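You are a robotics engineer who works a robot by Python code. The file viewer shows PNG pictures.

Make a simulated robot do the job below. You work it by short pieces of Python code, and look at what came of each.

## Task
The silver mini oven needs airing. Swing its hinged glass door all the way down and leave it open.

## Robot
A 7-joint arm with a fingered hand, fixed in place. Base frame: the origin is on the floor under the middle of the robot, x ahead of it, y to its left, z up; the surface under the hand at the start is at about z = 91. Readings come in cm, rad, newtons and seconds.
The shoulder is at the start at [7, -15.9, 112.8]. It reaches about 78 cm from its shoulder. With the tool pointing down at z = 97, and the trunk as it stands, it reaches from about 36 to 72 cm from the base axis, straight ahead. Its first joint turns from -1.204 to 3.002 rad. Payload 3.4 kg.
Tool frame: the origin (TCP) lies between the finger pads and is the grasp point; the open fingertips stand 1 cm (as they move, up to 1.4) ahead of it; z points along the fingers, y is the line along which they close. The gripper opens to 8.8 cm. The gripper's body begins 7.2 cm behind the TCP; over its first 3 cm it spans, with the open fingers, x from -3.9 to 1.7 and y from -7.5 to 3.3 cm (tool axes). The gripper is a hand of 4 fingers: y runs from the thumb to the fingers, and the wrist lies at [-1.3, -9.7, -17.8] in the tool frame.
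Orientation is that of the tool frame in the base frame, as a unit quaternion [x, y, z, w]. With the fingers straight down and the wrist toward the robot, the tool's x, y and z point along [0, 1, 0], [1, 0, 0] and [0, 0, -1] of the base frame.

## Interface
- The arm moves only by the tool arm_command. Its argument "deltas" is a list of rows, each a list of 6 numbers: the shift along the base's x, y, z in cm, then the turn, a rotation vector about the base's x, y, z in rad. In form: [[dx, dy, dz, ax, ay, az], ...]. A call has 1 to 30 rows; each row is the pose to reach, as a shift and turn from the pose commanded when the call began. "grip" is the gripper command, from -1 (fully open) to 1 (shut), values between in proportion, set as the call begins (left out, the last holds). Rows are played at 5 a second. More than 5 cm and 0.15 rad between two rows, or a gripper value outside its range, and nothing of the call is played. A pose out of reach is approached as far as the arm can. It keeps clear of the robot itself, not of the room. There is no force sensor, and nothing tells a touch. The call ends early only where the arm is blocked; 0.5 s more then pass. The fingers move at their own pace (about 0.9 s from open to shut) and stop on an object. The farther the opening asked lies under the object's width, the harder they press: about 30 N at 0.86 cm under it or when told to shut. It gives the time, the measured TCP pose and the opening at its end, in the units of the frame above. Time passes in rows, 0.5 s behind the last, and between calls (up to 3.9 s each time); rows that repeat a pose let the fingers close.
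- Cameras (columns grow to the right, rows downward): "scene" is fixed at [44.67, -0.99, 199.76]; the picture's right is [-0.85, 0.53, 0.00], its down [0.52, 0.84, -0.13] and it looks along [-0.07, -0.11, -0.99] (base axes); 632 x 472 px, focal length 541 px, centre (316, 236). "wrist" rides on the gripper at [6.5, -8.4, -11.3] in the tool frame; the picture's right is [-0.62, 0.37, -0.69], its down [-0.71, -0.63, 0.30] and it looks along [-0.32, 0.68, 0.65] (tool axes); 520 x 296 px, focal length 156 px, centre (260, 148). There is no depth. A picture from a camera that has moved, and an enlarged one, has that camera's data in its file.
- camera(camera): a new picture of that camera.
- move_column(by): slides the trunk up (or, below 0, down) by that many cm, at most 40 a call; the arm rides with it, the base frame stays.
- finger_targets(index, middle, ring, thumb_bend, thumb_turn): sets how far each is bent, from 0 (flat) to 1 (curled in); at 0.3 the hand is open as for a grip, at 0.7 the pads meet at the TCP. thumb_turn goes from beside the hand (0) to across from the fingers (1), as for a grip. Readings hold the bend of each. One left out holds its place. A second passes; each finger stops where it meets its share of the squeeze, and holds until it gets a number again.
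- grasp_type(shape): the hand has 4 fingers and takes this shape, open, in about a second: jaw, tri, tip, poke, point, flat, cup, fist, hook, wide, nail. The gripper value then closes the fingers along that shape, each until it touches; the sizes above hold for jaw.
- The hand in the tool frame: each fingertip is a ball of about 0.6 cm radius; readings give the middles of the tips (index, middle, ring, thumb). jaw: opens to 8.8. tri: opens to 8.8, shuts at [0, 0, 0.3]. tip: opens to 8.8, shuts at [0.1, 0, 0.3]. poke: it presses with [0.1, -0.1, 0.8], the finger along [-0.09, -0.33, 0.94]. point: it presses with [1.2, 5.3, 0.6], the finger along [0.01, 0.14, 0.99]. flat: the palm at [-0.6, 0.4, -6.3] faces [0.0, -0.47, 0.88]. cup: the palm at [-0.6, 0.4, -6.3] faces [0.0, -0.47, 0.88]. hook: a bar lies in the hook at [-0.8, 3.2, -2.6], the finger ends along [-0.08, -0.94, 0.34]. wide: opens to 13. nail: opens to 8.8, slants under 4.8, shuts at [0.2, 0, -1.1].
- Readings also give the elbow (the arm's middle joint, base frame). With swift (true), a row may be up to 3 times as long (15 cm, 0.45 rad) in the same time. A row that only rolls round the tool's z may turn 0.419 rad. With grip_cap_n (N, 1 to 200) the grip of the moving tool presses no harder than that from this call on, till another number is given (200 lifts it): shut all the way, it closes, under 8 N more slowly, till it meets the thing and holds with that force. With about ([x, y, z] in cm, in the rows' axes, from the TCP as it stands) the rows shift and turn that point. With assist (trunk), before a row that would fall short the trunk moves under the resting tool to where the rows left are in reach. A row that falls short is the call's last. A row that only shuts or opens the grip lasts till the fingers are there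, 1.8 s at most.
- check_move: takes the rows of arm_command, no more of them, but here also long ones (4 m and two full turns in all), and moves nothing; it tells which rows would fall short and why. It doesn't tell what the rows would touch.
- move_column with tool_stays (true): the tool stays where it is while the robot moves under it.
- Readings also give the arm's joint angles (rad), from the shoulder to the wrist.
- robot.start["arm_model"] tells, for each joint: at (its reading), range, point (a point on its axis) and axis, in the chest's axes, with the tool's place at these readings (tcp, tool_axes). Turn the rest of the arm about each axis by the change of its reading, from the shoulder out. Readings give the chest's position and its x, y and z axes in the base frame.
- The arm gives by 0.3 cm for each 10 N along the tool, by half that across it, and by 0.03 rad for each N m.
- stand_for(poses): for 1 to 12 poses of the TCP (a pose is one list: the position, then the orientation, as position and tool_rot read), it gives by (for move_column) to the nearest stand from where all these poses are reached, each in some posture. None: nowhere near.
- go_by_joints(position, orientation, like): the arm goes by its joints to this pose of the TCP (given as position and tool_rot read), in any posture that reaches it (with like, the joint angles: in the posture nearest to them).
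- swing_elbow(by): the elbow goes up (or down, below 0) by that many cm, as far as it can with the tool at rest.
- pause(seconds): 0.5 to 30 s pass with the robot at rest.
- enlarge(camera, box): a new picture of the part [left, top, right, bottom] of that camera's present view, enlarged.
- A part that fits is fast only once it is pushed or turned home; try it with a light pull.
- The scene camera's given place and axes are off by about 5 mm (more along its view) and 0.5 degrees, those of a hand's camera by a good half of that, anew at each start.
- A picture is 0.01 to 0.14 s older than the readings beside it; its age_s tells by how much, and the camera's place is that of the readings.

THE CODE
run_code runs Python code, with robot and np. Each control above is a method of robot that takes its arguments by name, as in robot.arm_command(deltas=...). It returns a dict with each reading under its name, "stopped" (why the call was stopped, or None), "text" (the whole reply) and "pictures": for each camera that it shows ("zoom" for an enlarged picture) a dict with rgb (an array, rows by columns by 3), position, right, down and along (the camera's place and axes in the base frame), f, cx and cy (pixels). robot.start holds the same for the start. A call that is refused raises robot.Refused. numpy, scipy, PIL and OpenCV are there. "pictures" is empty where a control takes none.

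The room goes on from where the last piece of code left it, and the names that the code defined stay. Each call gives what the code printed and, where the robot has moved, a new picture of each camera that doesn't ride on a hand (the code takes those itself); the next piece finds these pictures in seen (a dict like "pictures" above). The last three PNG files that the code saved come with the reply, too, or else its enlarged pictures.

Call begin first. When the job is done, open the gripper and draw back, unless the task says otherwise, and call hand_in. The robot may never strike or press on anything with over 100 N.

Request:
begin()

```text
The code runs in /workdir/runs/start0.
time: 0.0
position: [42.78, -34.47, 139.58]
tool_rot: [0.707, 0.707, 0.001, 0.0]
finger_gap: 8.72
shape: jaw
bend: [0.3, 0.3, 0.3, 0.3, 0.97]
fingertips: [[0.47, 4.91, 0.19], [-0.89, 5.06, 0.3], [-2.26, 5.01, 0.0], [0.03, -4.99, 0.08]]
joint angles: [2.686, -0.009, -1.384, 0.738, -2.023, 1.798, 2.403]
elbow: [20.05, -18.72, 137.88]
trunk travel left (down, up): [-75.0, 9.0]
chest position: [-0.01, -0.12, 112.73]
chest axes: [[1.0, 0.0, -0.0003], [0.0, 1.0, 0.0012], [0.0003, -0.0012, 1.0]]
at 0 s; pictures: scene
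```

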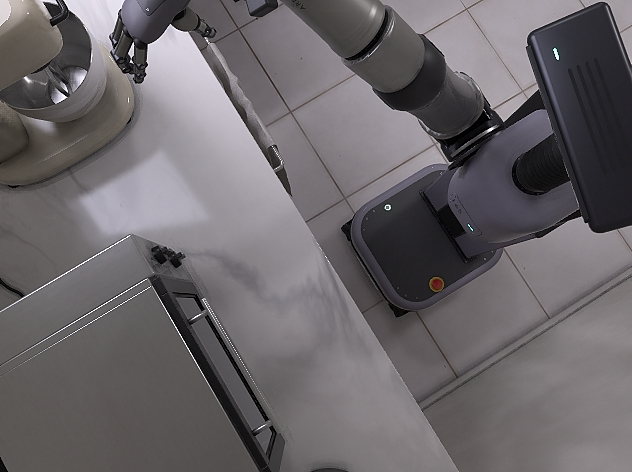

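```python
from PIL import Image
print(robot.start.keys())
print(robot.start['arm_model'])
r=robot.camera(camera='wrist')
w=r['pictures']['wrist']
print({k:v for k,v in w.items() if k!='rgb'})
Image.fromarray(w['rgb']).resize((1040,592),Image.LANCZOS).save('w0.png')
r=robot.enlarge(camera='scene',box=[110,220,350,472])
z=r['pictures']['zoom']
print({k:v for k,v in z.items() if k!='rgb'}, z['rgb'].shape)
Image.fromarray(z['rgb']).save('z0.png')
s=robot.start['pictures']['scene']
print({k:v for k,v in s.items() if k!='rgb'})
Image.fromarray(s['rgb']).resize((1264,944),Image.LANCZOS).save('s0.png')
```

```text
dict_keys(['stopped', 'text', 'time', 'position', 'tool_rot', 'finger_gap', 'shape', 'bend', 'fingertips', 'joint angles', 'elbow', 'trunk travel left (down, up)', 'chest position', 'chest axes', 'pictures', 'arm_model'])
{'at': [2.68641, -0.00785, -1.38335, 0.73827, -2.02231, 1.79804, 2.40367], 'range': [[-1.15192, 2.96706], [-0.40143, 2.56563], [-2.56563, 2.56563], [0.03491, 2.51327], [-2.86234, 2.86234], [-2.00713, 2.00713], [-3.00197, 3.00197]], 'point': [[6.96, -9.08, 0.04], [6.96, -15.74, 0.05], [10.65, -15.67, 7.59], [19.74, -18.3, 24.96], [24.34, -22.33, 32.6], [33.08, -35.34, 44.82], [36.39, -35.35, 40.42]], 'axis': [[0.0, -1.0, 0.0012], [0.8983, -0.0005, -0.4394], [0.4394, 0.009, 0.8983], [0.8819, 0.1858, -0.4332], [0.4399, -0.6546, 0.6148], [0.5371, 0.7404, 0.4041], [0.602, -0.001, -0.7985]], 'slides': [False, False, False, False, False, False, False], 'tcp': [42.77, -34.1, 27.03], 'tool_axes': [[-0.0001, 1.0, -0.0013], [1.0, 0.0001, 0.0003], [0.0003, -0.0013, -1.0]]}
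{'position': array([ 34.54, -27.97, 150.96]), 'right': array([ 0.369 , -0.6209,  0.6916]), 'down': array([-0.6294, -0.7145, -0.3057]), 'along': array([ 0.6839, -0.3225, -0.6544]), 'f': 156.5, 'cx': 260.0, 'cy': 148.0, 'age_s': 0.036}
{'position': array([ 44.67,  -0.99, 199.76]), 'right': array([-0.8511,  0.525 ,  0.    ]), 'down': array([ 0.5207,  0.8441, -0.1276]), 'along': array([-0.067 , -0.1086, -0.9918]), 'f': 1013.2, 'cx': 477.1, 'cy': 30.0, 'age_s': 0.042} (472, 632, 3)
{'position': array([ 44.67,  -0.99, 199.76]), 'right': array([-0.8511,  0.525 ,  0.    ]), 'down': array([ 0.5207,  0.8441, -0.1276]), 'along': array([-0.067 , -0.1086, -0.9918]), 'f': 540.9, 'cx': 316.0, 'cy': 236.0, 'age_s': 0.042}
at 0 s; pictures: w0.png, z0.png, s0.png
```

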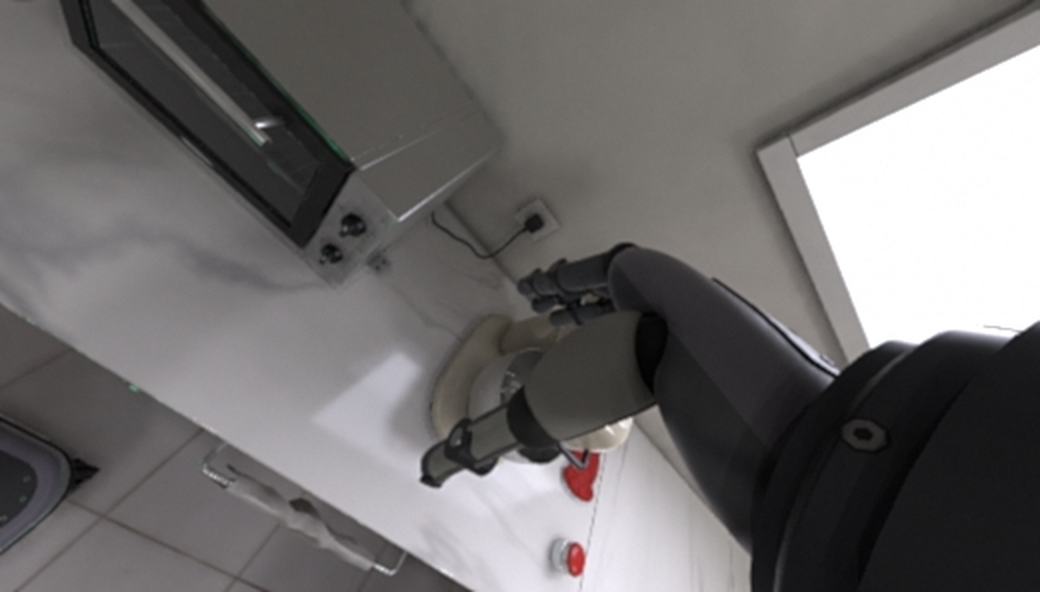

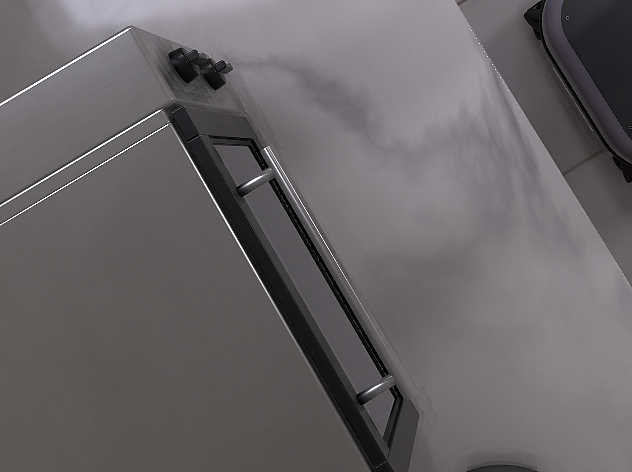

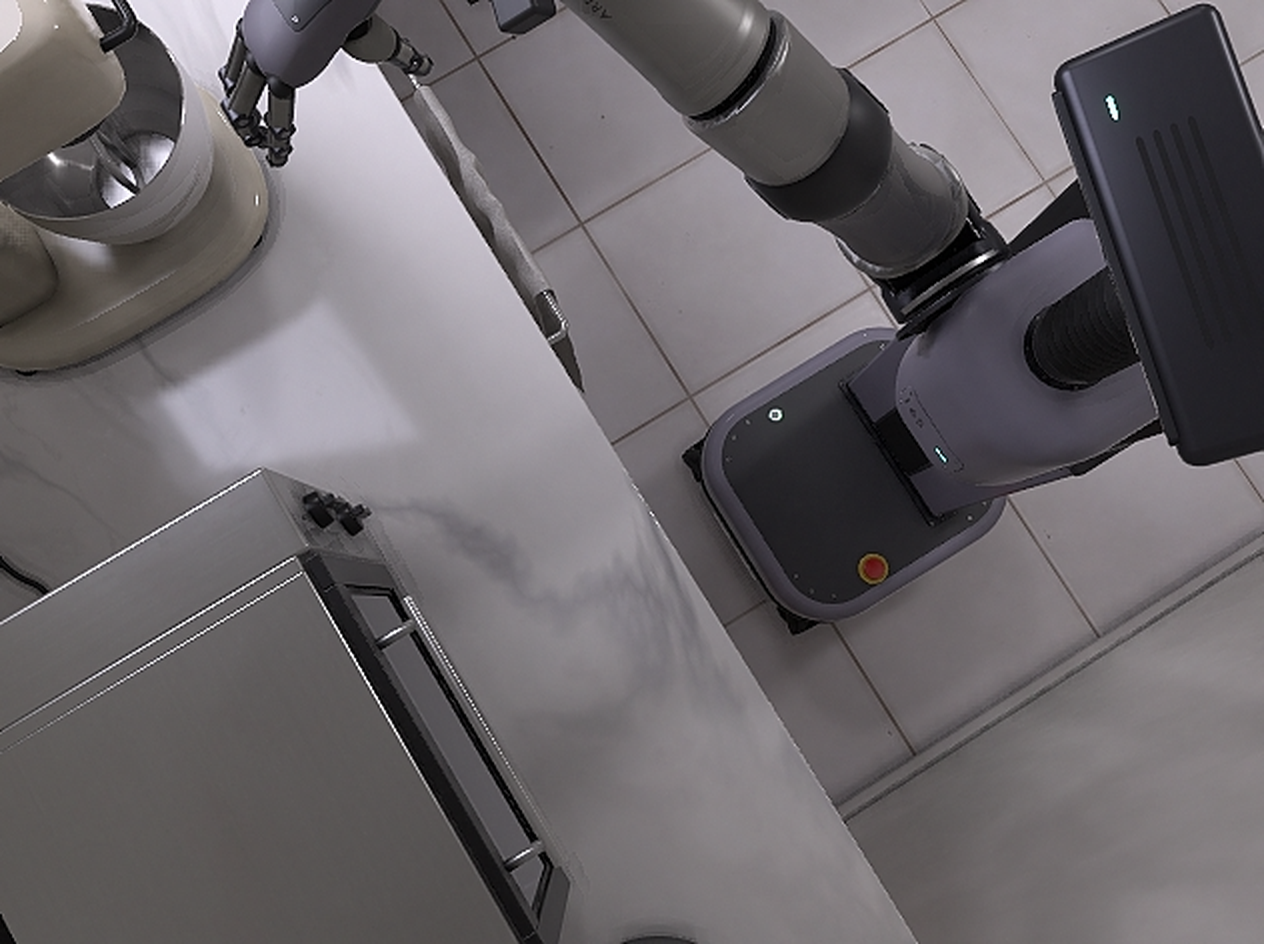

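```python
from scipy.spatial.transform import Rotation as R
P={}
def zoom(cam,box,name,scale=1):
    r=robot.enlarge(camera=cam,box=box)
    z=r['pictures']['zoom']
    P[name]=z
    im=Image.fromarray(z['rgb'])
    if scale!=1: im=im.resize((int(im.width*scale),int(im.height*scale)),Image.LANCZOS)
    im.save(name+'.png')
    print(name,z['rgb'].shape,z['f'],z['cx'],z['cy'])
    return z
def ray(c,u,v):
    d=np.array(c['along'])+(u-c['cx'])/c['f']*np.array(c['right'])+(v-c['cy'])/c['f']*np.array(c['down'])
    return np.array(c['position'],float),d/np.linalg.norm(d)
def tri(*obs):
    A=np.zeros((3,3));b=np.zeros(3);rs=[]
    for c,u,v in obs:
        o,d=ray(c,u,v);M=np.eye(3)-np.outer(d,d);A+=M;b+=M@o;rs.append((o,M))
    p=np.linalg.solve(A,b)
    return p.round(2),[round(float(np.linalg.norm(M@(p-o))),2) for o,M in rs]
def onz(c,u,v,z):
    o,d=ray(c,u,v);return (o+d*(z-o[2])/d[2]).round(2)
def proj(c,p):
    q=np.array(p)-c['position'];a=q@c['along']
    return np.array([c['cx']+c['f']*(q@c['right'])/a,c['cy']+c['f']*(q@c['down'])/a])
P['s0']=s;P['w0']=w
zoom('scene',[120,225,240,335],'sa',2)
zoom('scene',[210,370,340,472],'sb',2)
zoom('wrist',[20,0,220,150],'wa',2)
```

```text
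sa (472, 632, 3) 2321.1 899.6 47.2
sb (472, 632, 3) 2503.2 505.7 -620.1
wa (296, 520, 3) 308.9 513.1 292.1
at 0 s; pictures: sa.png, sb.png, wa.png
```

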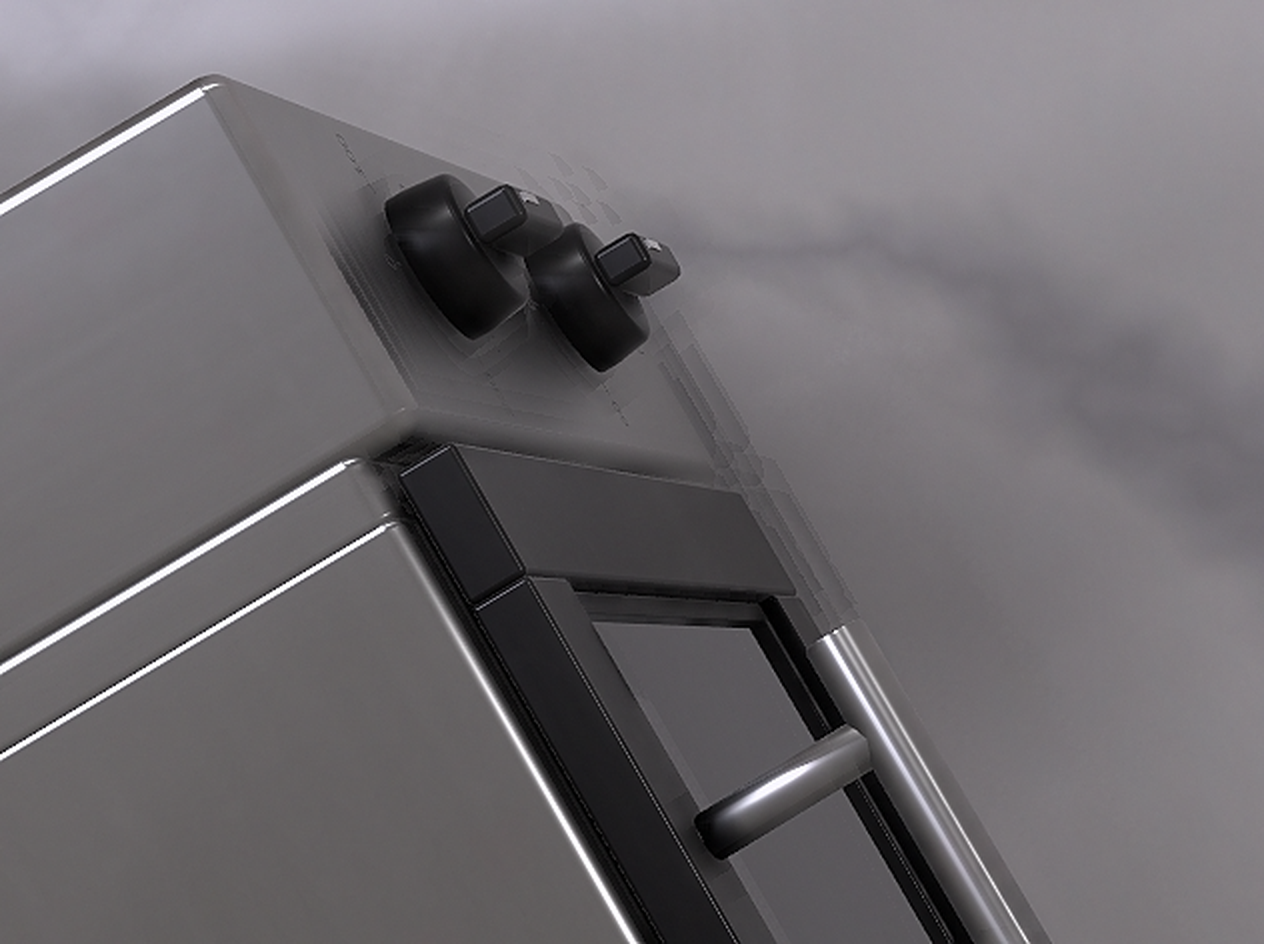

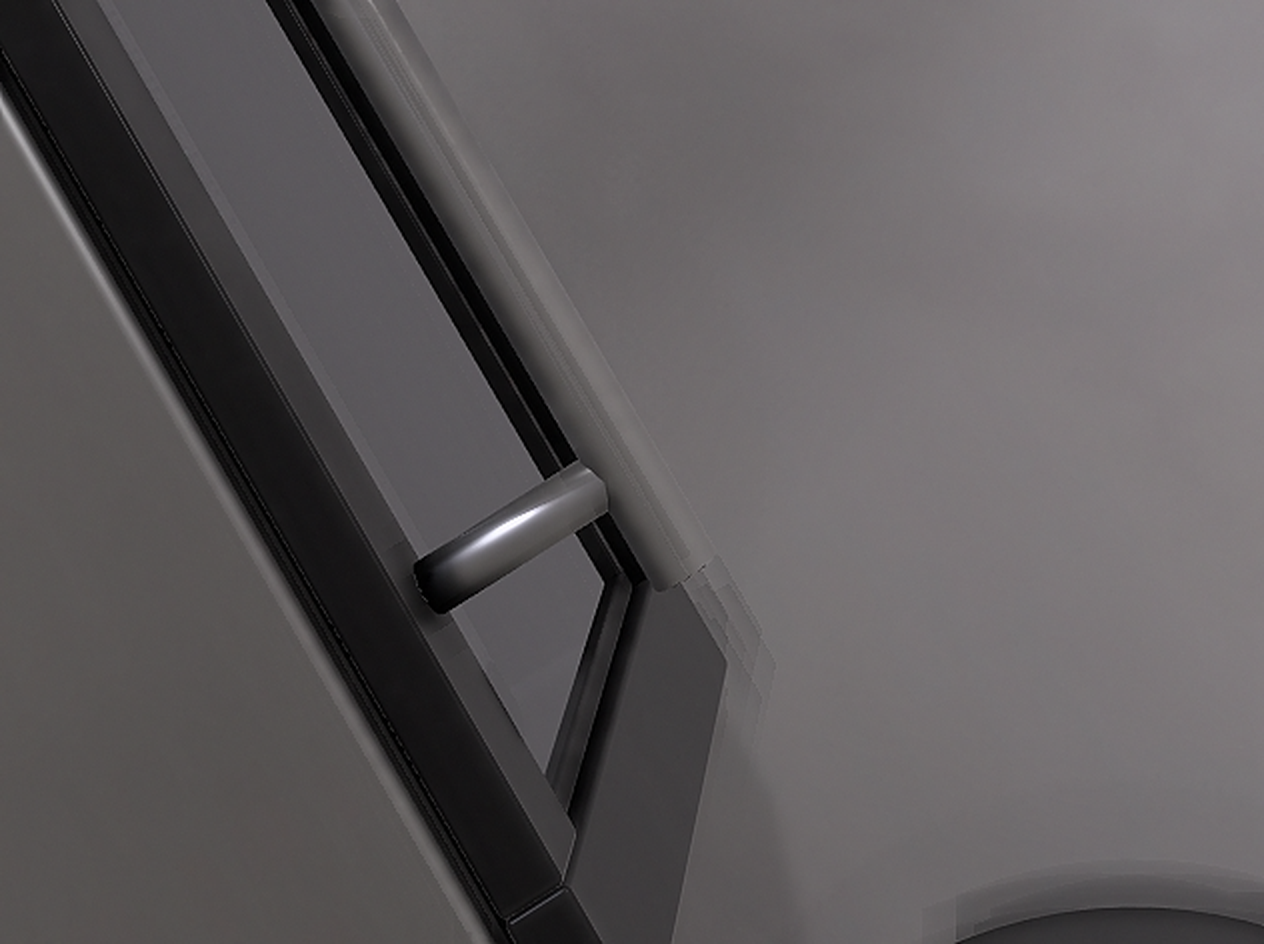

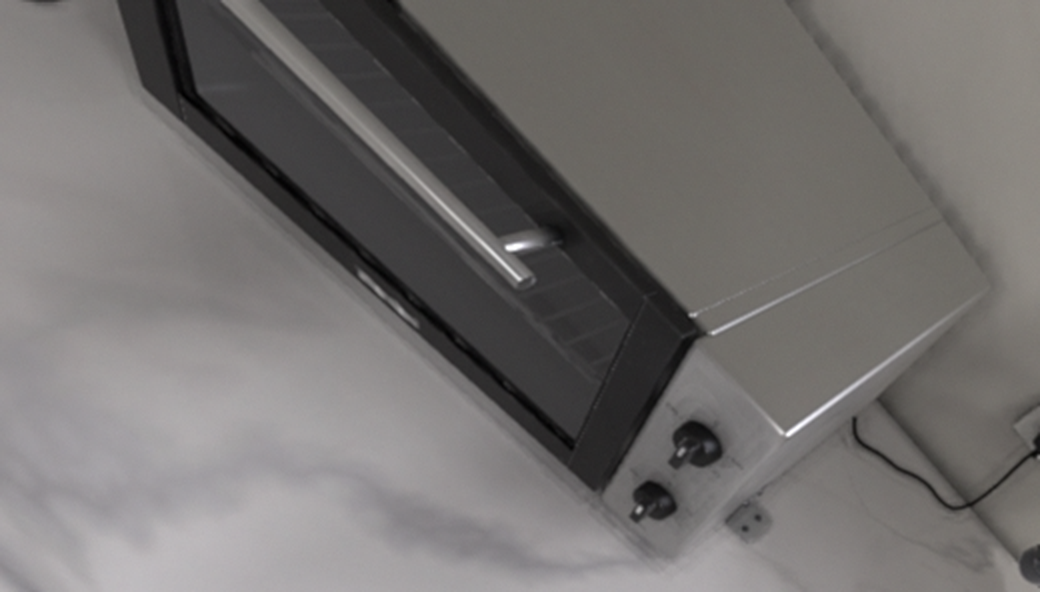

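```python
sa,sb,wa=P['sa'],P['sb'],P['wa']
h=lambda c,u,v:(c,u/2,v/2)
print('bar right end',tri(h(sa,835,635),h(wa,525,281)))
print('post base',tri(h(sa,712,838),h(wa,560,237)))
print('body top right front',tri(h(sa,208,88),h(wa,786,434)))
print('top seam',tri(h(sa,355,461),h(wa,711,333)))
print('top seam2',tri(h(sa,392,523),h(wa,692,316)))
print('door bottom right',tri(h(sa,742,492),h(wa,598,490)))
print('door bottom right seam',tri(h(sa,797,596),h(wa,569,464)))
print('door top seam',tri(h(sa,525,573),h(wa,662,293)))
print('door bottom left',tri(h(sb,727,662),h(wa,143,87)))
for z in (112,114,116):
    print(z,onz(*h(sa,835,635),z),onz(*h(sb,688,575),z),onz(*h(sa,712,838),z),onz(*h(sb,430,588),z))
for u,v in [(190,35),(320,245),(458,471)]:
    print(onz(s,u,v,91))
print(onz(s,330,468,91),onz(s,330,468,100))
```

```text
bar right end (array([ 58.38, -10.55, 115.33]), [0.72, 0.72])
post base (array([ 62.26,  -8.67, 115.  ]), [0.6, 0.6])
body top right front (array([ 63.05, -24.7 , 116.69]), [0.64, 0.64])
top seam (array([ 63.95, -17.44, 117.06]), [0.64, 0.64])
top seam2 (array([ 63.9 , -16.12, 116.97]), [0.7, 0.7])
door bottom right (array([ 62.27, -17.01,  94.37]), [0.54, 0.54])
door bottom right seam (array([ 62.27, -14.26,  94.54]), [0.63, 0.63])
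door top seam (array([ 62.48, -14.33, 117.64]), [0.27, 0.27])
door bottom left (array([62.06, 17.78, 94.55]), [0.8, 0.8])
112 [ 59.53 -11.39 112.  ] [ 59.61  12.84 112.  ] [ 63.37  -9.34 112.  ] [ 63.43  10.73 112.  ]
114 [ 59.19 -11.16 114.  ] [ 59.27  12.52 114.  ] [ 62.95  -9.15 114.  ] [ 63.    10.46 114.  ]
116 [ 58.85 -10.92 116.  ] [ 58.93  12.21 116.  ] [ 62.52  -8.96 116.  ] [ 62.58  10.2  116.  ]
[ 37.5  -63.71  91.  ]
[ 37.6  -10.91  91.  ]
[38.   40.13 91.  ]
[58.63 26.76 91.  ] [ 57.47  24.47 100.  ]
at 0 s; pictures: none, as the robot has not moved
```

```python
R0=R.from_matrix(np.array([[0,1,0],[1,0,0],[0,0,-1]],float).T)
def ori(pitch,yaw=0,roll=0):
    # pitch: deg by which the fingers lean forward (+x) from straight down
    return R.from_euler('z',yaw,degrees=True)*R.from_euler('x',roll,degrees=True)*R.from_euler('y',-pitch,degrees=True)*R0
cmd={'p':np.array(robot.start['position'],float),'R':R.from_quat(robot.start['tool_rot'])}
def rows_to(way,step=3.0,astep=0.1):
    rows=[];p0,r0=cmd['p'],cmd['R'];pp,rr=p0,r0
    for p,r in way:
        p=np.array(p,float);dv=(r*rr.inv()).as_rotvec()
        n=max(1,int(np.ceil(max(np.linalg.norm(p-pp)/step,np.linalg.norm(dv)/astep))))
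        for i in range(1,n+1):
            q=pp+(p-pp)*i/n;ro=R.from_rotvec(dv*i/n)*rr
            rows.append([float(x) for x in list(q-p0)+list((ro*r0.inv()).as_rotvec())])
        pp,rr=p,r
    return rows
def show(r):
    print({k:r.get(k) for k in ['stopped','time','position','tool_rot','finger_gap','bend','joint angles','elbow','chest position']})
def go(way,step=3.0,astep=0.1,**kw):
    global last
    rows=rows_to(way,step,astep)
    assert len(rows)<=30,len(rows)
    r=robot.arm_command(deltas=rows,**kw)
    last=r
    if r['stopped'] is None:
        cmd['p']=np.array(way[-1][0],float);cmd['R']=way[-1][1]
    else:
        cmd['p']=np.array(r['position'],float);cmd['R']=R.from_quat(r['tool_rot']);print(r['text'])
    show(r)
    return r
print(ori(30).as_matrix().round(2))
for p,pt in [([45,0,130],0),([45,0,125],30),([58.6,0,115.3],30),([58.6,0,115.3],45),([58.6,0,115.3],60),([44,0,106],45),([44,0,106],70),([42,0,97],0),([42,0,97],30)]:
    rows=rows_to([(p,ori(pt))],20,0.5)
    print(p,pt,robot.check_move(deltas=rows)['text'])
```

```text
[[ 0.    0.87  0.5 ]
 [ 1.    0.    0.  ]
 [ 0.    0.5  -0.87]]
[45, 0, 130] 0 would fall short: row 1, 2 (row 1: the arm would meet the robot's body; short by 6.6 cm and 0.0 rad; another posture of the arm reaches the last pose; with assist the robot looks for a place from which the rows are in reach)
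fingertips at the last pose, as now bent (base frame): [[49.9, 0.7, 129.9], [50.0, -0.7, 129.8], [50.0, -2.1, 130.1], [40.0, 0.2, 130.0]]
[45, 0, 125] 30 would fall short: row 1, 2 (row 1: the arm would meet the robot's body; short by 10.5 cm and 0.14 rad; another posture of the arm reaches the last pose; with assist the robot looks for a place from which the rows are in reach)
fingertips at the last pose, as now bent (base frame): [[49.4, 0.7, 127.4], [49.5, -0.7, 127.3], [49.4, -2.1, 127.6], [40.8, 0.2, 122.5]]
[58.6, 0, 115.3] 30 would fall short: row 1, 2, 3 (row 1: the arm would meet the robot's body; short by 3.6 cm and 0.035 rad; another posture of the arm reaches the last pose; with assist the robot looks for a place from which the rows are in reach)
fingertips at the last pose, as now bent (base frame): [[63.0, 0.7, 117.7], [63.1, -0.7, 117.6], [63.0, -2.1, 117.9], [54.4, 0.2, 112.8]]
[58.6, 0, 115.3] 45 would fall short: row 1, 2, 3 (row 1: the arm would meet the robot's body; short by 5.3 cm and 0.105 rad; another posture of the arm reaches the last pose; with assist the robot looks for a place from which the rows are in reach)
fingertips at the last pose, as now bent (base frame): [[62.3, 0.7, 118.7], [62.4, -0.7, 118.7], [62.2, -2.1, 118.9], [55.2, 0.2, 111.8]]
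[58.6, 0, 115.3] 60 would fall short: row 1, 2, 3 (row 1: the arm would meet the robot's body; short by 6.3 cm and 0.14 rad; another posture of the arm reaches the last pose; with assist the robot looks for a place from which the rows are in reach)
fingertips at the last pose, as now bent (base frame): [[61.3, 0.7, 119.6], [61.4, -0.7, 119.6], [61.1, -2.1, 119.7], [56.2, 0.2, 111.0]]
[44, 0, 106] 45 would fall short: row 1, 2, 3 (row 1: the arm would meet the robot's body; short by 9.8 cm and 0.157 rad; the last pose is in reach with the trunk moved by -5.0 cm; with assist the robot looks for a place from which the rows are in reach)
fingertips at the last pose, as now bent (base frame): [[47.7, 0.7, 109.4], [47.8, -0.7, 109.4], [47.6, -2.1, 109.6], [40.6, 0.2, 102.5]]
[44, 0, 106] 70 would fall short: row 1, 2, 3 (row 1: the arm would meet the robot's body; short by 9.0 cm and 0.227 rad; another posture of the arm reaches the last pose; with assist the robot looks for a place from which the rows are in reach)
fingertips at the last pose, as now bent (base frame): [[45.9, 0.7, 110.6], [46.0, -0.7, 110.7], [45.8, -2.1, 110.8], [42.4, 0.2, 101.4]]
[42, 0, 97] 0 would fall short: row 1, 2, 3 (row 1: the arm would meet the robot's body; short by 7.9 cm and 0.0 rad; another posture of the arm reaches the last pose; with assist the robot looks for a place from which the rows are in reach)
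fingertips at the last pose, as now bent (base frame): [[46.9, 0.7, 96.9], [47.0, -0.7, 96.8], [47.0, -2.1, 97.1], [37.0, 0.2, 97.0]]
[42, 0, 97] 30 would fall short: row 1, 2, 3 (row 1: the arm would meet the robot's body; short by 11.4 cm and 0.105 rad; another posture of the arm reaches the last pose; with assist the robot looks for a place from which the rows are in reach)
fingertips at the last pose, as now bent (base frame): [[46.4, 0.7, 99.4], [46.5, -0.7, 99.3], [46.4, -2.1, 99.6], [37.8, 0.2, 94.5]]
at 0 s; pictures: scene
```

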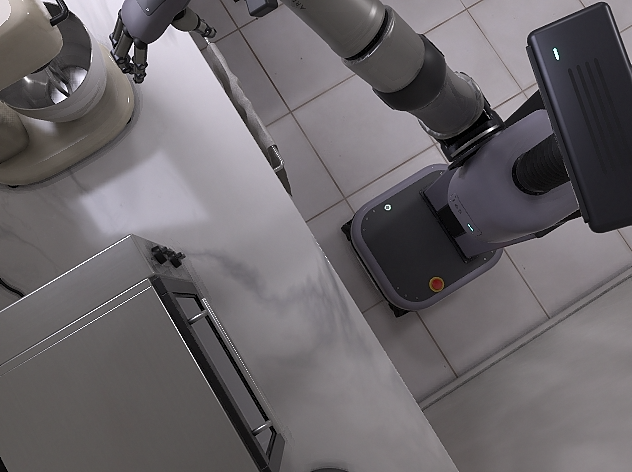

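```python
from scipy.optimize import least_squares
am=robot.start['arm_model']
q0=np.array(am['at']);pts=np.array(am['point']);axs=np.array(am['axis']);axs/=np.linalg.norm(axs,axis=1)[:,None]
rng=np.array(am['range'])
T0=np.array(am['tool_axes']).T
def fk(q,cz=112.73):
    Rm=np.eye(3);t=np.zeros(3);J=[]
    for i in range(7):
        J.append(Rm@pts[i]+t)
        Ri=R.from_rotvec(axs[i]*(q[i]-q0[i])).as_matrix()
        t=Rm@(pts[i]-Ri@pts[i])+t;Rm=Rm@Ri
    c=np.array([0,-0.12,cz])
    return Rm@np.array(am['tcp'])+t+c,R.from_matrix(Rm@T0),np.array(J)+c
print(fk(q0)[0],fk(q0)[2].round(1))
def ik(p,r,seed,cz=112.73,w=0.02):
    def f(q):
        a,b,_=fk(q,cz)
        return np.r_[(a-p),30*(b*r.inv()).as_rotvec(),w*(q-seed)]
    s=least_squares(f,np.clip(seed,rng[:,0]+.02,rng[:,1]-.02),bounds=(rng[:,0]+.01,rng[:,1]-.01))
    return s.x,np.linalg.norm(s.fun[:6])
rs=np.random.RandomState(0)
for p,pt in [([58.6,0,115.3],30),([44,0,106],45),([44,0,98],20)]:
    print(p,pt)
    for k in range(8):
        q,e=ik(np.array(p),ori(pt),rs.uniform(rng[:,0],rng[:,1]))
        if e<0.2: print('  ',q.round(2),fk(q)[2][3].round(0),fk(q)[2][5].round(0))
```

```text
[ 42.77 -34.22 139.76] [[  7.   -9.2 112.8]
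 [  7.  -15.9 112.8]
 [ 10.6 -15.8 120.3]
 [ 19.7 -18.4 137.7]
 [ 24.3 -22.4 145.3]
 [ 33.1 -35.5 157.6]
 [ 36.4 -35.5 153.2]]
[58.6, 0, 115.3] 30
   [ 2.17  0.53  1.29  1.82  0.91  1.2  -1.65] [ 28. -28. 127.] [ 41.  -1. 126.]
   [ 2.66  0.24  0.7   1.82  1.16  0.75 -1.34] [ 22. -21. 136.] [ 41.  -1. 126.]
[44, 0, 106] 45
[44, 0, 98] 20
   [ 0.74  0.41  2.23  2.39  0.04  1.91 -2.16] [ 26. -25.  94.] [ 29.  -1. 111.]
   [ 1.8   0.62  1.31  2.39  0.64  1.59 -1.29] [ 31. -30. 118.] [ 29.  -1. 111.]
   [ 2.37  0.34  0.84  2.39  0.82  1.22 -0.88] [ 27. -23. 131.] [ 29.  -1. 111.]
   [ 0.33 -0.01  2.52  2.39  2.76 -1.81  0.42] [ 18. -14.  87.] [ 29.  -1. 111.]
   [ 0.38  0.06  2.49  2.39  2.82 -1.84  0.5 ] [ 20. -16.  88.] [ 29.  -1. 111.]
at 0 s; pictures: none, as the robot has not moved
```

```python
H=np.array([63.2,95.0])
def doorpt(th,up,out,y):
    t=np.radians(th)
    return np.array([H[0]-up*np.sin(t)-out*np.cos(t),y,H[1]+up*np.cos(t)-out*np.sin(t)])
def pose(p,r): return [float(x) for x in list(p)+list(r.as_quat())]
for y in (1.5,5):
  for f0,k in [(20,1),(30,0.5),(35,0)]:
    ps=[pose(doorpt(th,20.3,4.6,y),ori(f0+k*th)) for th in (0,15,30,45,55)]
    print(y,f0,k,robot.stand_for(poses=ps)['text'])
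    for cz in (112.7,121):
        q=np.array([2.0,0.5,1.3,1.8,0.9,1.2,-1.65]);out=[]
        for th in (0,15,30,45,55):
            q,e=ik(doorpt(th,20.3,4.6,y),ori(f0+k*th),q,cz);out.append(round(e,1))
        print('   ',cz,out,q.round(2))
qt,e=ik(np.array([48,-8,140]),ori(20),np.array([2.3,0.5,1.1,1.8,0.9,1.2,-1.65]));print(qt.round(2),e,fk(qt)[2][3])
for a in np.linspace(0,1,11):
    p,r,J=fk(q0+(qt-q0)*a);print(p.round(0),J[3].round(0),J[5].round(0))
```

```text
1.5 20 1 by: 0.0
    112.7 [np.float64(0.0), np.float64(0.0), np.float64(0.0), np.float64(0.0), np.float64(2.5)] [ 2.39 -0.39  0.56  2.36  0.62  2.   -0.08]
    121 [np.float64(0.0), np.float64(0.0), np.float64(0.0), np.float64(0.0), np.float64(0.0)] [ 1.2   0.45  1.03  2.12 -0.97  2.   -1.34]
1.5 30 0.5 by: -10.0
    112.7 [np.float64(0.0), np.float64(0.0), np.float64(0.0), np.float64(0.0), np.float64(0.0)] [ 2.14  0.14  0.82  2.45  0.29  2.   -0.68]
    121 [np.float64(0.0), np.float64(0.0), np.float64(0.0), np.float64(0.0), np.float64(0.0)] [ 1.4   0.44  1.03  2.3  -0.48  2.   -1.24]
1.5 35 0 by: 0.0
    112.7 [np.float64(0.0), np.float64(0.0), np.float64(0.0), np.float64(0.0), np.float64(0.0)] [ 2.    0.49  1.2   2.45  0.53  1.71 -1.11]
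    121 [np.float64(0.0), np.float64(0.0), np.float64(0.0), np.float64(0.0), np.float64(0.0)] [ 1.76  0.43  1.05  2.39  0.24  1.77 -1.03]
5 20 1 by: 0.0
    112.7 [np.float64(0.0), np.float64(0.0), np.float64(0.0), np.float64(0.0), np.float64(2.5)] [ 2.36 -0.39  0.64  2.28  0.63  2.   -0.2 ]
    121 [np.float64(0.0), np.float64(0.0), np.float64(0.0), np.float64(0.0), np.float64(0.0)] [ 1.15  0.34  1.09  2.04 -0.95  2.   -1.39]
5 30 0.5 by: -10.0
    112.7 [np.float64(0.0), np.float64(0.0), np.float64(0.0), np.float64(0.0), np.float64(0.0)] [ 2.12  0.03  0.89  2.36  0.38  2.   -0.67]
    121 [np.float64(0.0), np.float64(0.0), np.float64(0.0), np.float64(0.0), np.float64(0.0)] [ 1.3   0.34  1.14  2.21 -0.5   2.   -1.34]
5 35 0 by: -10.0
    112.7 [np.float64(0.0), np.float64(0.0), np.float64(0.0), np.float64(0.0), np.float64(0.0)] [ 2.    0.34  1.23  2.36  0.6   1.74 -1.06]
    121 [np.float64(0.0), np.float64(0.0), np.float64(0.0), np.float64(0.0), np.float64(0.0)] [ 1.77  0.28  1.08  2.3   0.33  1.8  -0.99]
[ 2.58  0.54  1.56  1.33  1.58  1.57 -2.36] 3.4745296943628324e-05 [ 20.48854847 -27.86815621 134.30006922]
[ 43. -34. 140.] [ 20. -18. 138.] [ 33. -35. 158.]
[ 49. -27. 139.] [ 21. -20. 137.] [ 38. -37. 152.]
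[ 53. -20. 143.] [ 21. -21. 136.] [ 43. -37. 147.]
[ 53. -17. 150.] [ 22. -22. 136.] [ 47. -35. 143.]
[ 52. -19. 157.] [ 22. -22. 135.] [ 50. -31. 140.]
[ 52. -25. 159.] [ 23. -23. 135.] [ 52. -26. 139.]
[ 54. -31. 156.] [ 23. -24. 135.] [ 51. -20. 139.]
[ 57. -32. 149.] [ 22. -25. 135.] [ 49. -15. 141.]
[ 58. -27. 142.] [ 22. -25. 135.] [ 45. -11. 145.]
[ 56. -17. 139.] [ 21. -27. 134.] [ 40.  -9. 149.]
[ 48.  -8. 140.] [ 20. -28. 134.] [ 33.  -9. 153.]
at 0 s; pictures: scene
```

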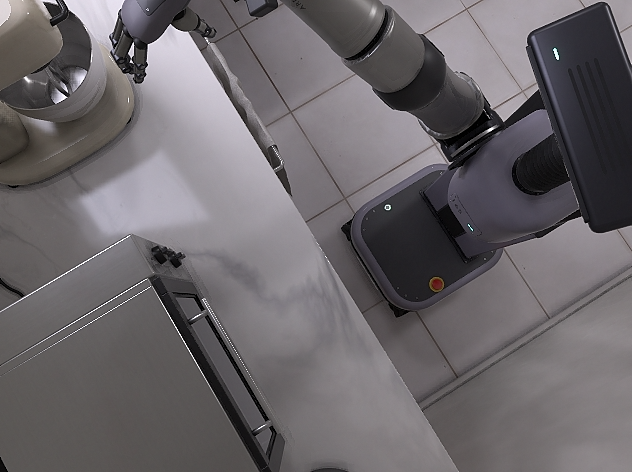

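```python
qt,e=ik(np.array([48,-8,138]),ori(25),np.array([2.2,0.7,1.5,1.5,1.3,1.4,-2.0]));print(qt.round(2),e,fk(qt)[2][3])
r=robot.go_by_joints(position=[48,-8,138],orientation=[float(x) for x in ori(25).as_quat()],like=[float(x) for x in qt])
show(r);print(r['text'])
cmd['p']=np.array([48,-8,138.]);cmd['R']=ori(25)
def wpic(name,scale=2):
    r=robot.camera(camera='wrist');z=r['pictures']['wrist'];P[name]=z
    im=Image.fromarray(z['rgb']);im.resize((im.width*scale,im.height*scale),Image.LANCZOS).save(name+'.png');return z
wpic('w1')
```

```text
[ 2.48  0.64  1.67  1.53  1.44  1.56 -2.25] 7.925244881043238e-06 [ 21.511634   -30.18593327 132.10233074]
{'stopped': None, 'time': 6.3, 'position': [48.09, -8.07, 138.12], 'tool_rot': [0.689, 0.692, 0.152, 0.153], 'finger_gap': 8.8, 'bend': [0.3, 0.3, 0.3, 0.3, 0.97], 'joint angles': [2.517, 0.632, 1.628, 1.524, 1.464, 1.543, -2.253], 'elbow': [20.76, -30.06, 132.61], 'chest position': [-0.01, -0.1, 112.71]}
time: 6.3
position: [48.09, -8.07, 138.12]
tool_rot: [0.689, 0.692, 0.152, 0.153]
finger_gap: 8.8
shape: jaw
bend: [0.3, 0.3, 0.3, 0.3, 0.97]
fingertips: [[0.47, 4.91, 0.19], [-0.89, 5.06, 0.3], [-2.26, 5.01, 0.0], [0.03, -4.99, 0.08]]
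joint angles: [2.517, 0.632, 1.628, 1.524, 1.464, 1.543, -2.253]
elbow: [20.76, -30.06, 132.61]
trunk travel left (down, up): [-75.0, 9.0]
chest position: [-0.01, -0.1, 112.71]
chest axes: [[1.0, 0.0, -0.0003], [0.0, 1.0, 0.001], [0.0003, -0.001, 1.0]]
at 6 s; pictures: scene, w1.png
```

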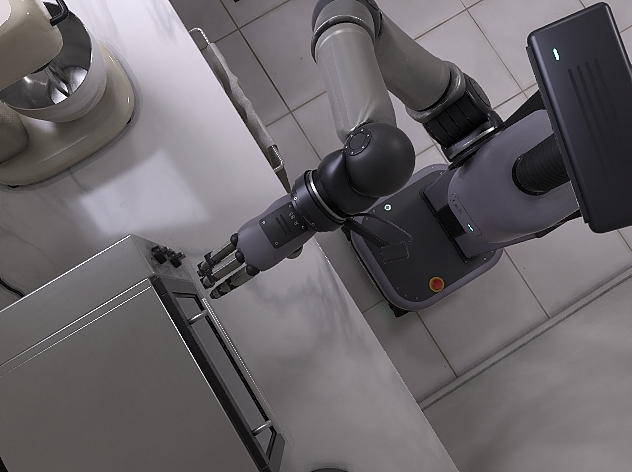

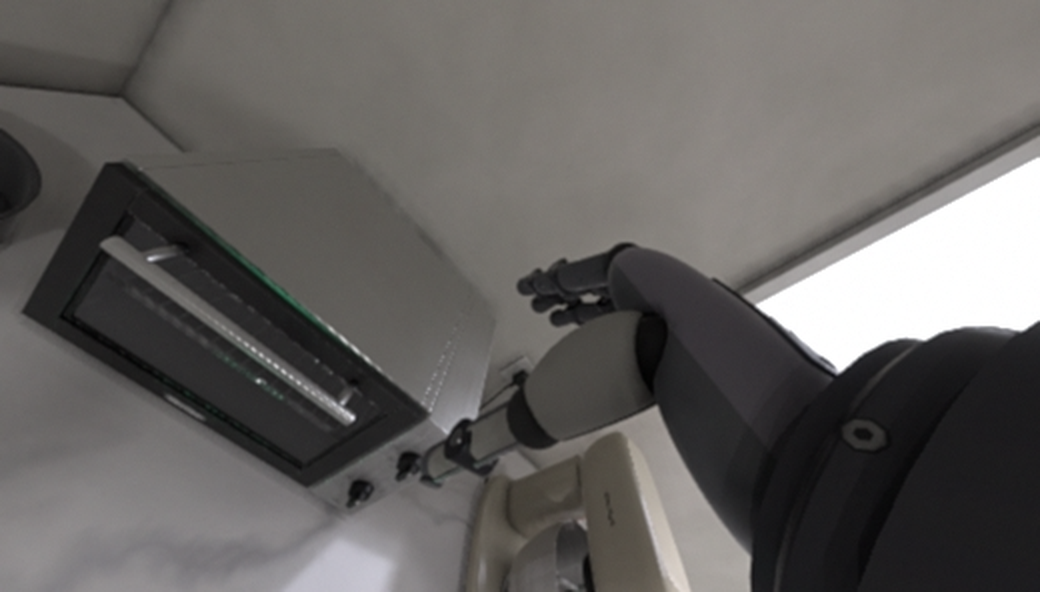

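```python
zoom('wrist',[0,70,230,260],'w1z',2)
r=robot.move_column(by=8,tool_stays=True);show(r)
way=[([48,3,122],ori(20))]
print(robot.check_move(deltas=rows_to(way))['text'])
go(way)
wpic('w2')
```

```text
w1z (296, 520, 3) 243.9 405.1 121.5
{'stopped': None, 'time': 8.0, 'position': [47.98, -8.0, 137.83], 'tool_rot': [0.69, 0.691, 0.153, 0.153], 'finger_gap': 8.8, 'bend': [0.3, 0.3, 0.3, 0.3, 0.97], 'joint angles': [2.421, 0.78, 1.595, 1.857, 1.374, 1.484, -2.061], 'elbow': [21.62, -33.57, 137.26], 'chest position': [-0.01, -0.15, 120.76]}
every row is in reach
fingertips at the last pose, as now bent (base frame): [[52.7, 3.5, 123.5], [52.8, 2.1, 123.4], [52.7, 0.7, 123.7], [43.3, 3.0, 120.2]]
{'stopped': None, 'time': 10.0, 'position': [48.03, 3.14, 121.91], 'tool_rot': [0.697, 0.695, 0.123, 0.123], 'finger_gap': 8.8, 'bend': [0.3, 0.3, 0.3, 0.3, 0.97], 'joint angles': [2.225, 0.508, 1.435, 2.053, 1.162, 1.452, -1.548], 'elbow': [28.01, -26.83, 136.31], 'chest position': [0.0, -0.14, 120.94]}
at 10 s; pictures: scene, w1z.png, w2.png
```

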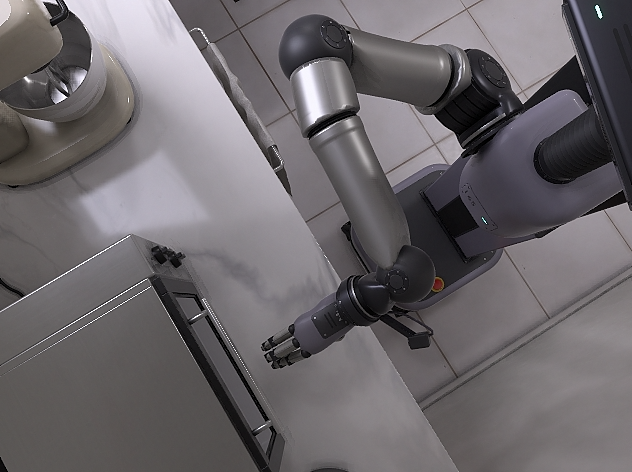

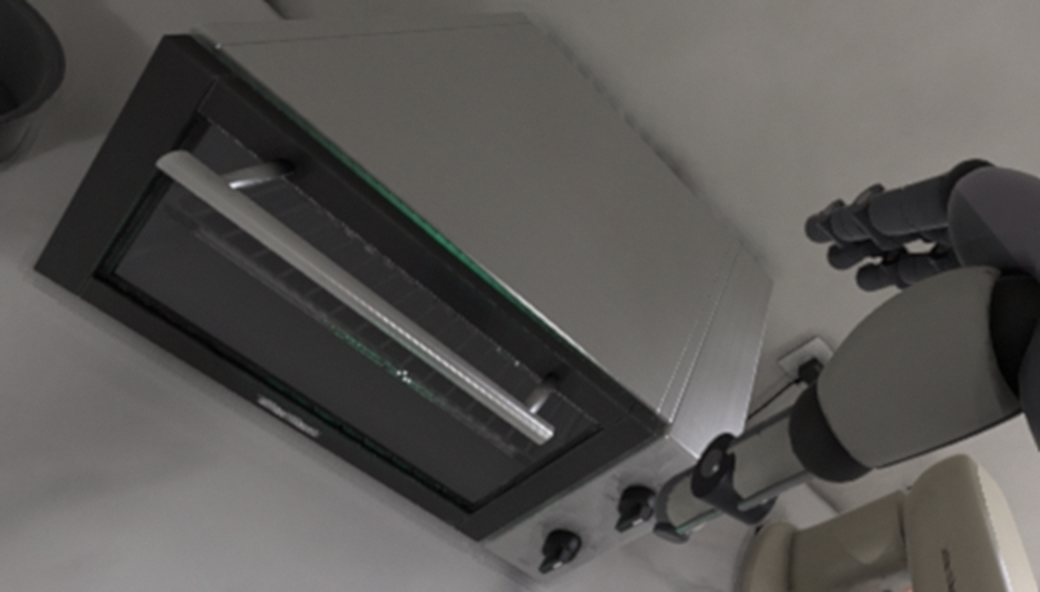

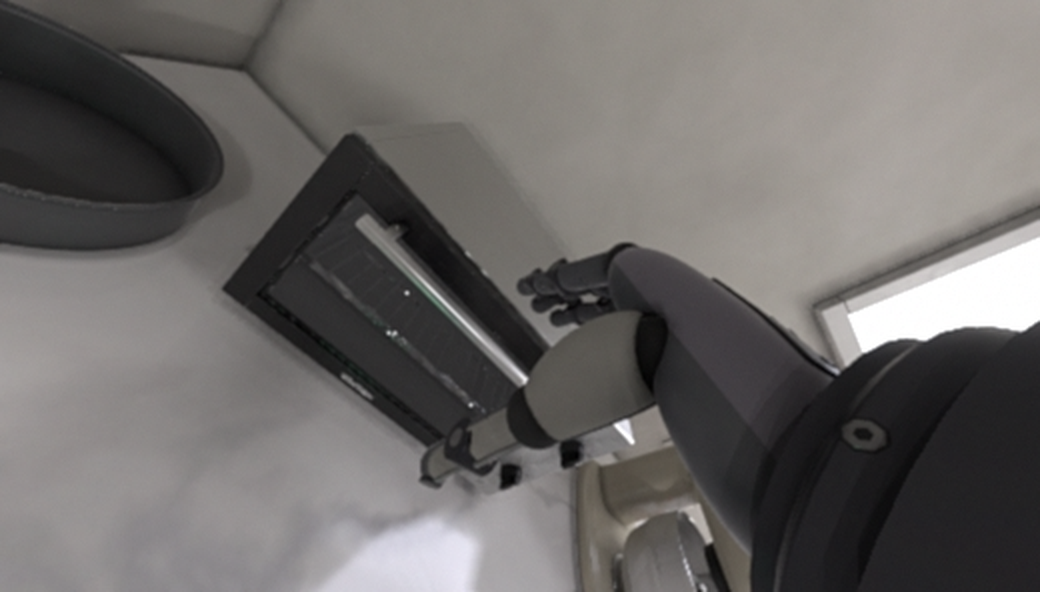

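```python
zoom('wrist',[100,55,290,235],'w2z',2)
go([([48,5,110],ori(5))])
zoom('wrist',[80,0,340,200],'w3z',2)
wpic('w3')
```

```text
w2z (296, 520, 3) 257.4 366.9 152.9
{'stopped': None, 'time': 12.3, 'position': [48.07, 4.87, 110.05], 'tool_rot': [0.706, 0.707, 0.032, 0.029], 'finger_gap': 8.8, 'bend': [0.3, 0.3, 0.3, 0.3, 0.97], 'joint angles': [2.021, 0.421, 1.328, 1.981, 1.183, 1.354, -1.506], 'elbow': [30.95, -24.67, 131.68], 'chest position': [0.04, -0.1, 120.74]}
w3z (296, 520, 3) 231.7 334.0 219.0
at 12 s; pictures: scene, w2z.png, w3z.png, w3.png
```

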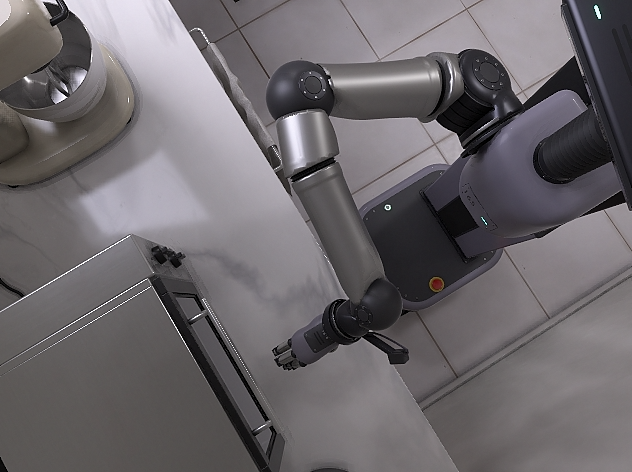

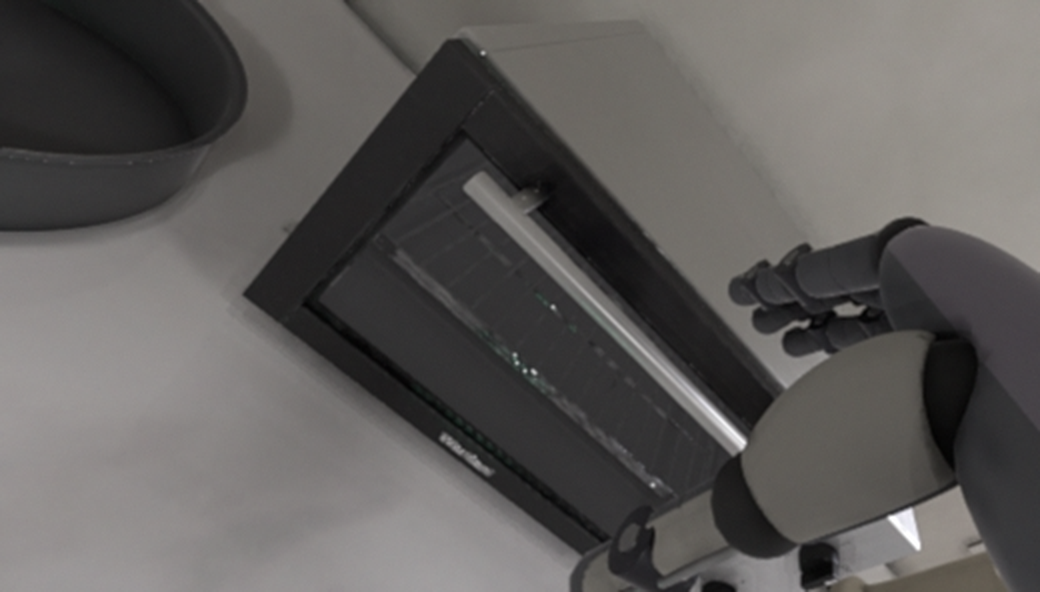

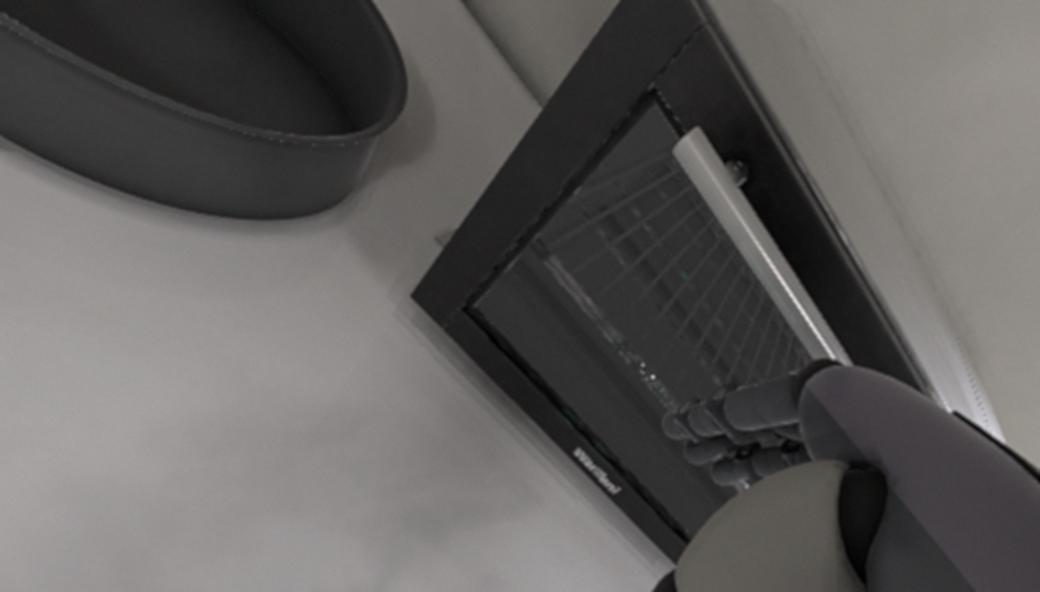

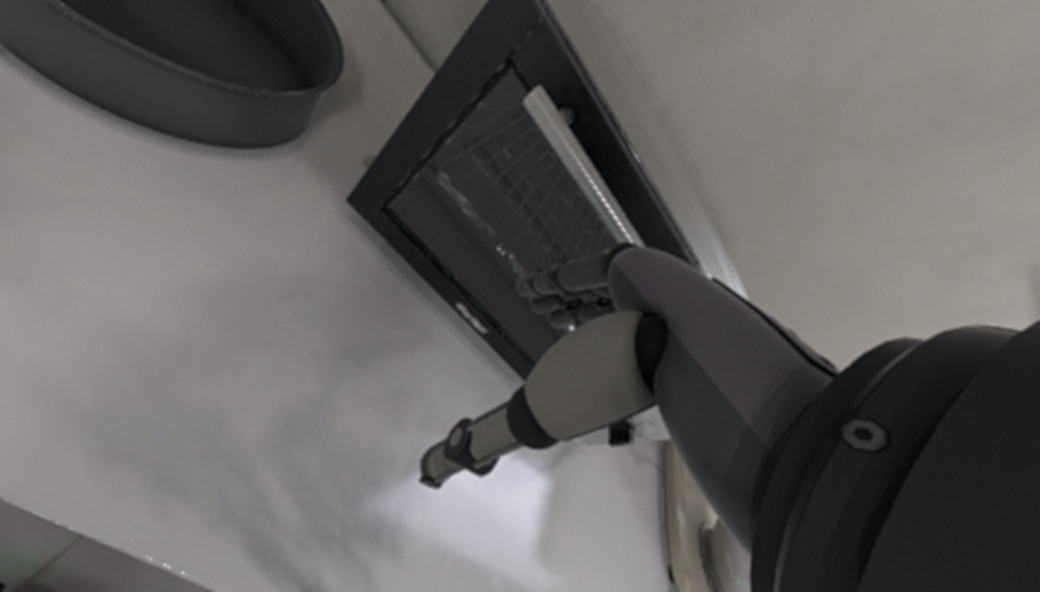

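```python
w1z,w2z,w3z=P['w1z'],P['w2z'],P['w3z']
print('bar left end',tri(h(w1z,169,159),h(w2z,474,181),h(w3z,686,140)),tri(h(w1z,169,159),h(w2z,474,181),h(w3z,686,140),h(sb,688,575)))
print('bar right end',tri(h(w1z,547,437),h(wa,525,281)),tri(h(w1z,547,437),h(wa,525,281),h(sa,835,635)))
print('door bottom left',tri(h(w1z,34,268),h(w2z,243,294),h(w3z,411,295),h(wa,143,87)),tri(h(w1z,34,268),h(w2z,243,294),h(w3z,411,295),h(wa,143,87),h(sb,727,662)))
print('door bottom right',tri(h(w1z,477,541),h(wa,598,490)),tri(h(w1z,477,541),h(wa,598,490),h(sa,742,492)))
print('door top left seam',tri(h(w1z,217,79),h(w2z,491,91),h(w3z,703,24)),tri(h(w1z,217,79),h(w2z,491,91),h(w3z,703,24),h(sb,565,885)))
print('door top left',tri(h(w1z,164,37),h(w2z,449,40)))
print('window top left',tri(h(w1z,199,112),h(w2z,461,127),h(w3z,652,86)))
print('window bot left',tri(h(w1z,94,275),h(w2z,304,301),h(w3z,464,309)))
print('post base L',tri(h(w1z,285,168),h(w2z,541,194),h(w3z,738,170)),tri(h(w1z,285,168),h(w2z,541,194),h(w3z,738,170),h(sb,430,588)))
print('corner counter',tri(h(P['w1'],122,96),h(P['w2'],246,69)))
print('door thickness',onz(*h(sa,525,573),117.3),onz(*h(sa,476,606),117.3))
```

```text
bar left end (array([ 57.51,  13.28, 115.  ]), [0.1, 0.06, 0.04]) (array([ 58.66,  13.26, 114.34]), [0.74, 0.23, 0.31, 0.97])
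bar right end (array([ 57.87, -10.01, 114.9 ]), [0.12, 0.12]) (array([ 58.49, -10.36, 114.52]), [0.43, 0.62, 0.94])
door bottom left (array([61.71, 18.87, 93.52]), [0.09, 0.11, 0.04, 0.08]) (array([62.22, 18.79, 93.05]), [0.44, 0.3, 0.2, 0.49, 1.36])
door bottom right (array([ 62.43, -16.37,  92.64]), [0.2, 0.2]) (array([ 62.63, -16.8 ,  92.65]), [0.54, 0.45, 0.89])
door top left seam (array([ 61.46,  16.12, 116.65]), [0.07, 0.11, 0.05]) (array([ 62.5 ,  16.11, 116.2 ]), [0.62, 0.31, 0.38, 1.04])
door top left (array([ 61.39,  18.75, 116.74]), [0.01, 0.01])
window top left (array([ 61.63,  16.09, 113.83]), [0.05, 0.03, 0.02])
window bot left (array([61.53, 15.98, 96.58]), [0.11, 0.06, 0.16])
post base L (array([ 61.18,  11.29, 114.95]), [0.1, 0.17, 0.07]) (array([ 62.44,  11.19, 114.31]), [0.7, 0.28, 0.41, 0.91])
corner counter (array([98.15, 49.97, 91.55]), [0.03, 0.03])
door thickness [ 62.75 -14.58 117.3 ] [ 63.77 -14.53 117.3 ]
at 12 s; pictures: none, as the robot has not moved
```

```python
bar=np.array([57.7,3.0,115.0])
Rg=ori(25);zt=Rg.apply([0,0,1]);yt=Rg.apply([0,1,0])
go([([48,3,121],ori(20)),(bar-6*zt,Rg)],step=2.5,grip=0.0)
print(last['fingertips'])
def tips(r): return np.array(r['position'])+R.from_quat(r['tool_rot']).apply(np.array(r['fingertips']))
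from PIL import ImageDraw
def overlay(name,ptsl,lines=(),scale=2):
    c=P[name];im=Image.fromarray(c['rgb']);im=im.resize((im.width*scale,im.height*scale),Image.LANCZOS);d=ImageDraw.Draw(im)
    for p in ptsl:
        u,v=proj(c,p)*scale;d.ellipse([u-3,v-3,u+3,v+3],outline=(255,0,0))
    for a,b,*col in lines:
        d.line([tuple(proj(c,a)*scale),tuple(proj(c,b)*scale)],fill=col[0] if col else (0,255,0))
    im.save(name+'.png')
T=tips(last);print(T.round(2))
u,v=proj(s,T[1])
zoom('scene',[int(u-55),int(v-45),int(u+65),int(v+45)],'s4');overlay('s4',T,[([57.5,13.28,115],[57.8,-10,115])])
zoom('wrist',[170,90,350,250],'w4');overlay('w4',T,[([57.5,13.28,115],[57.8,-10,115])])
```

```text
{'stopped': None, 'time': 14.9, 'position': [55.18, 2.97, 120.28], 'tool_rot': [0.689, 0.692, 0.153, 0.153], 'finger_gap': 4.32, 'bend': [0.5, 0.5, 0.5, 0.51, 1.0], 'joint angles': [2.142, 0.466, 1.335, 1.887, 0.97, 1.306, -1.587], 'elbow': [29.39, -25.92, 134.52], 'chest position': [0.05, -0.1, 120.74]}
[[0.51, 2.8, 0.25], [-0.9, 2.85, 0.31], [-2.3, 2.87, 0.03], [0.02, -2.95, 0.31]]
[[ 57.82   3.49 121.24]
 [ 57.9    2.08 121.2 ]
 [ 57.8    0.68 121.47]
 [ 52.64   2.98 118.75]]
s4 (472, 632, 3) 2836.9 651.6 -482.5
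w4 (296, 520, 3) 289.6 260.0 107.3
at 15 s; pictures: scene, s4.png, w4.png
```

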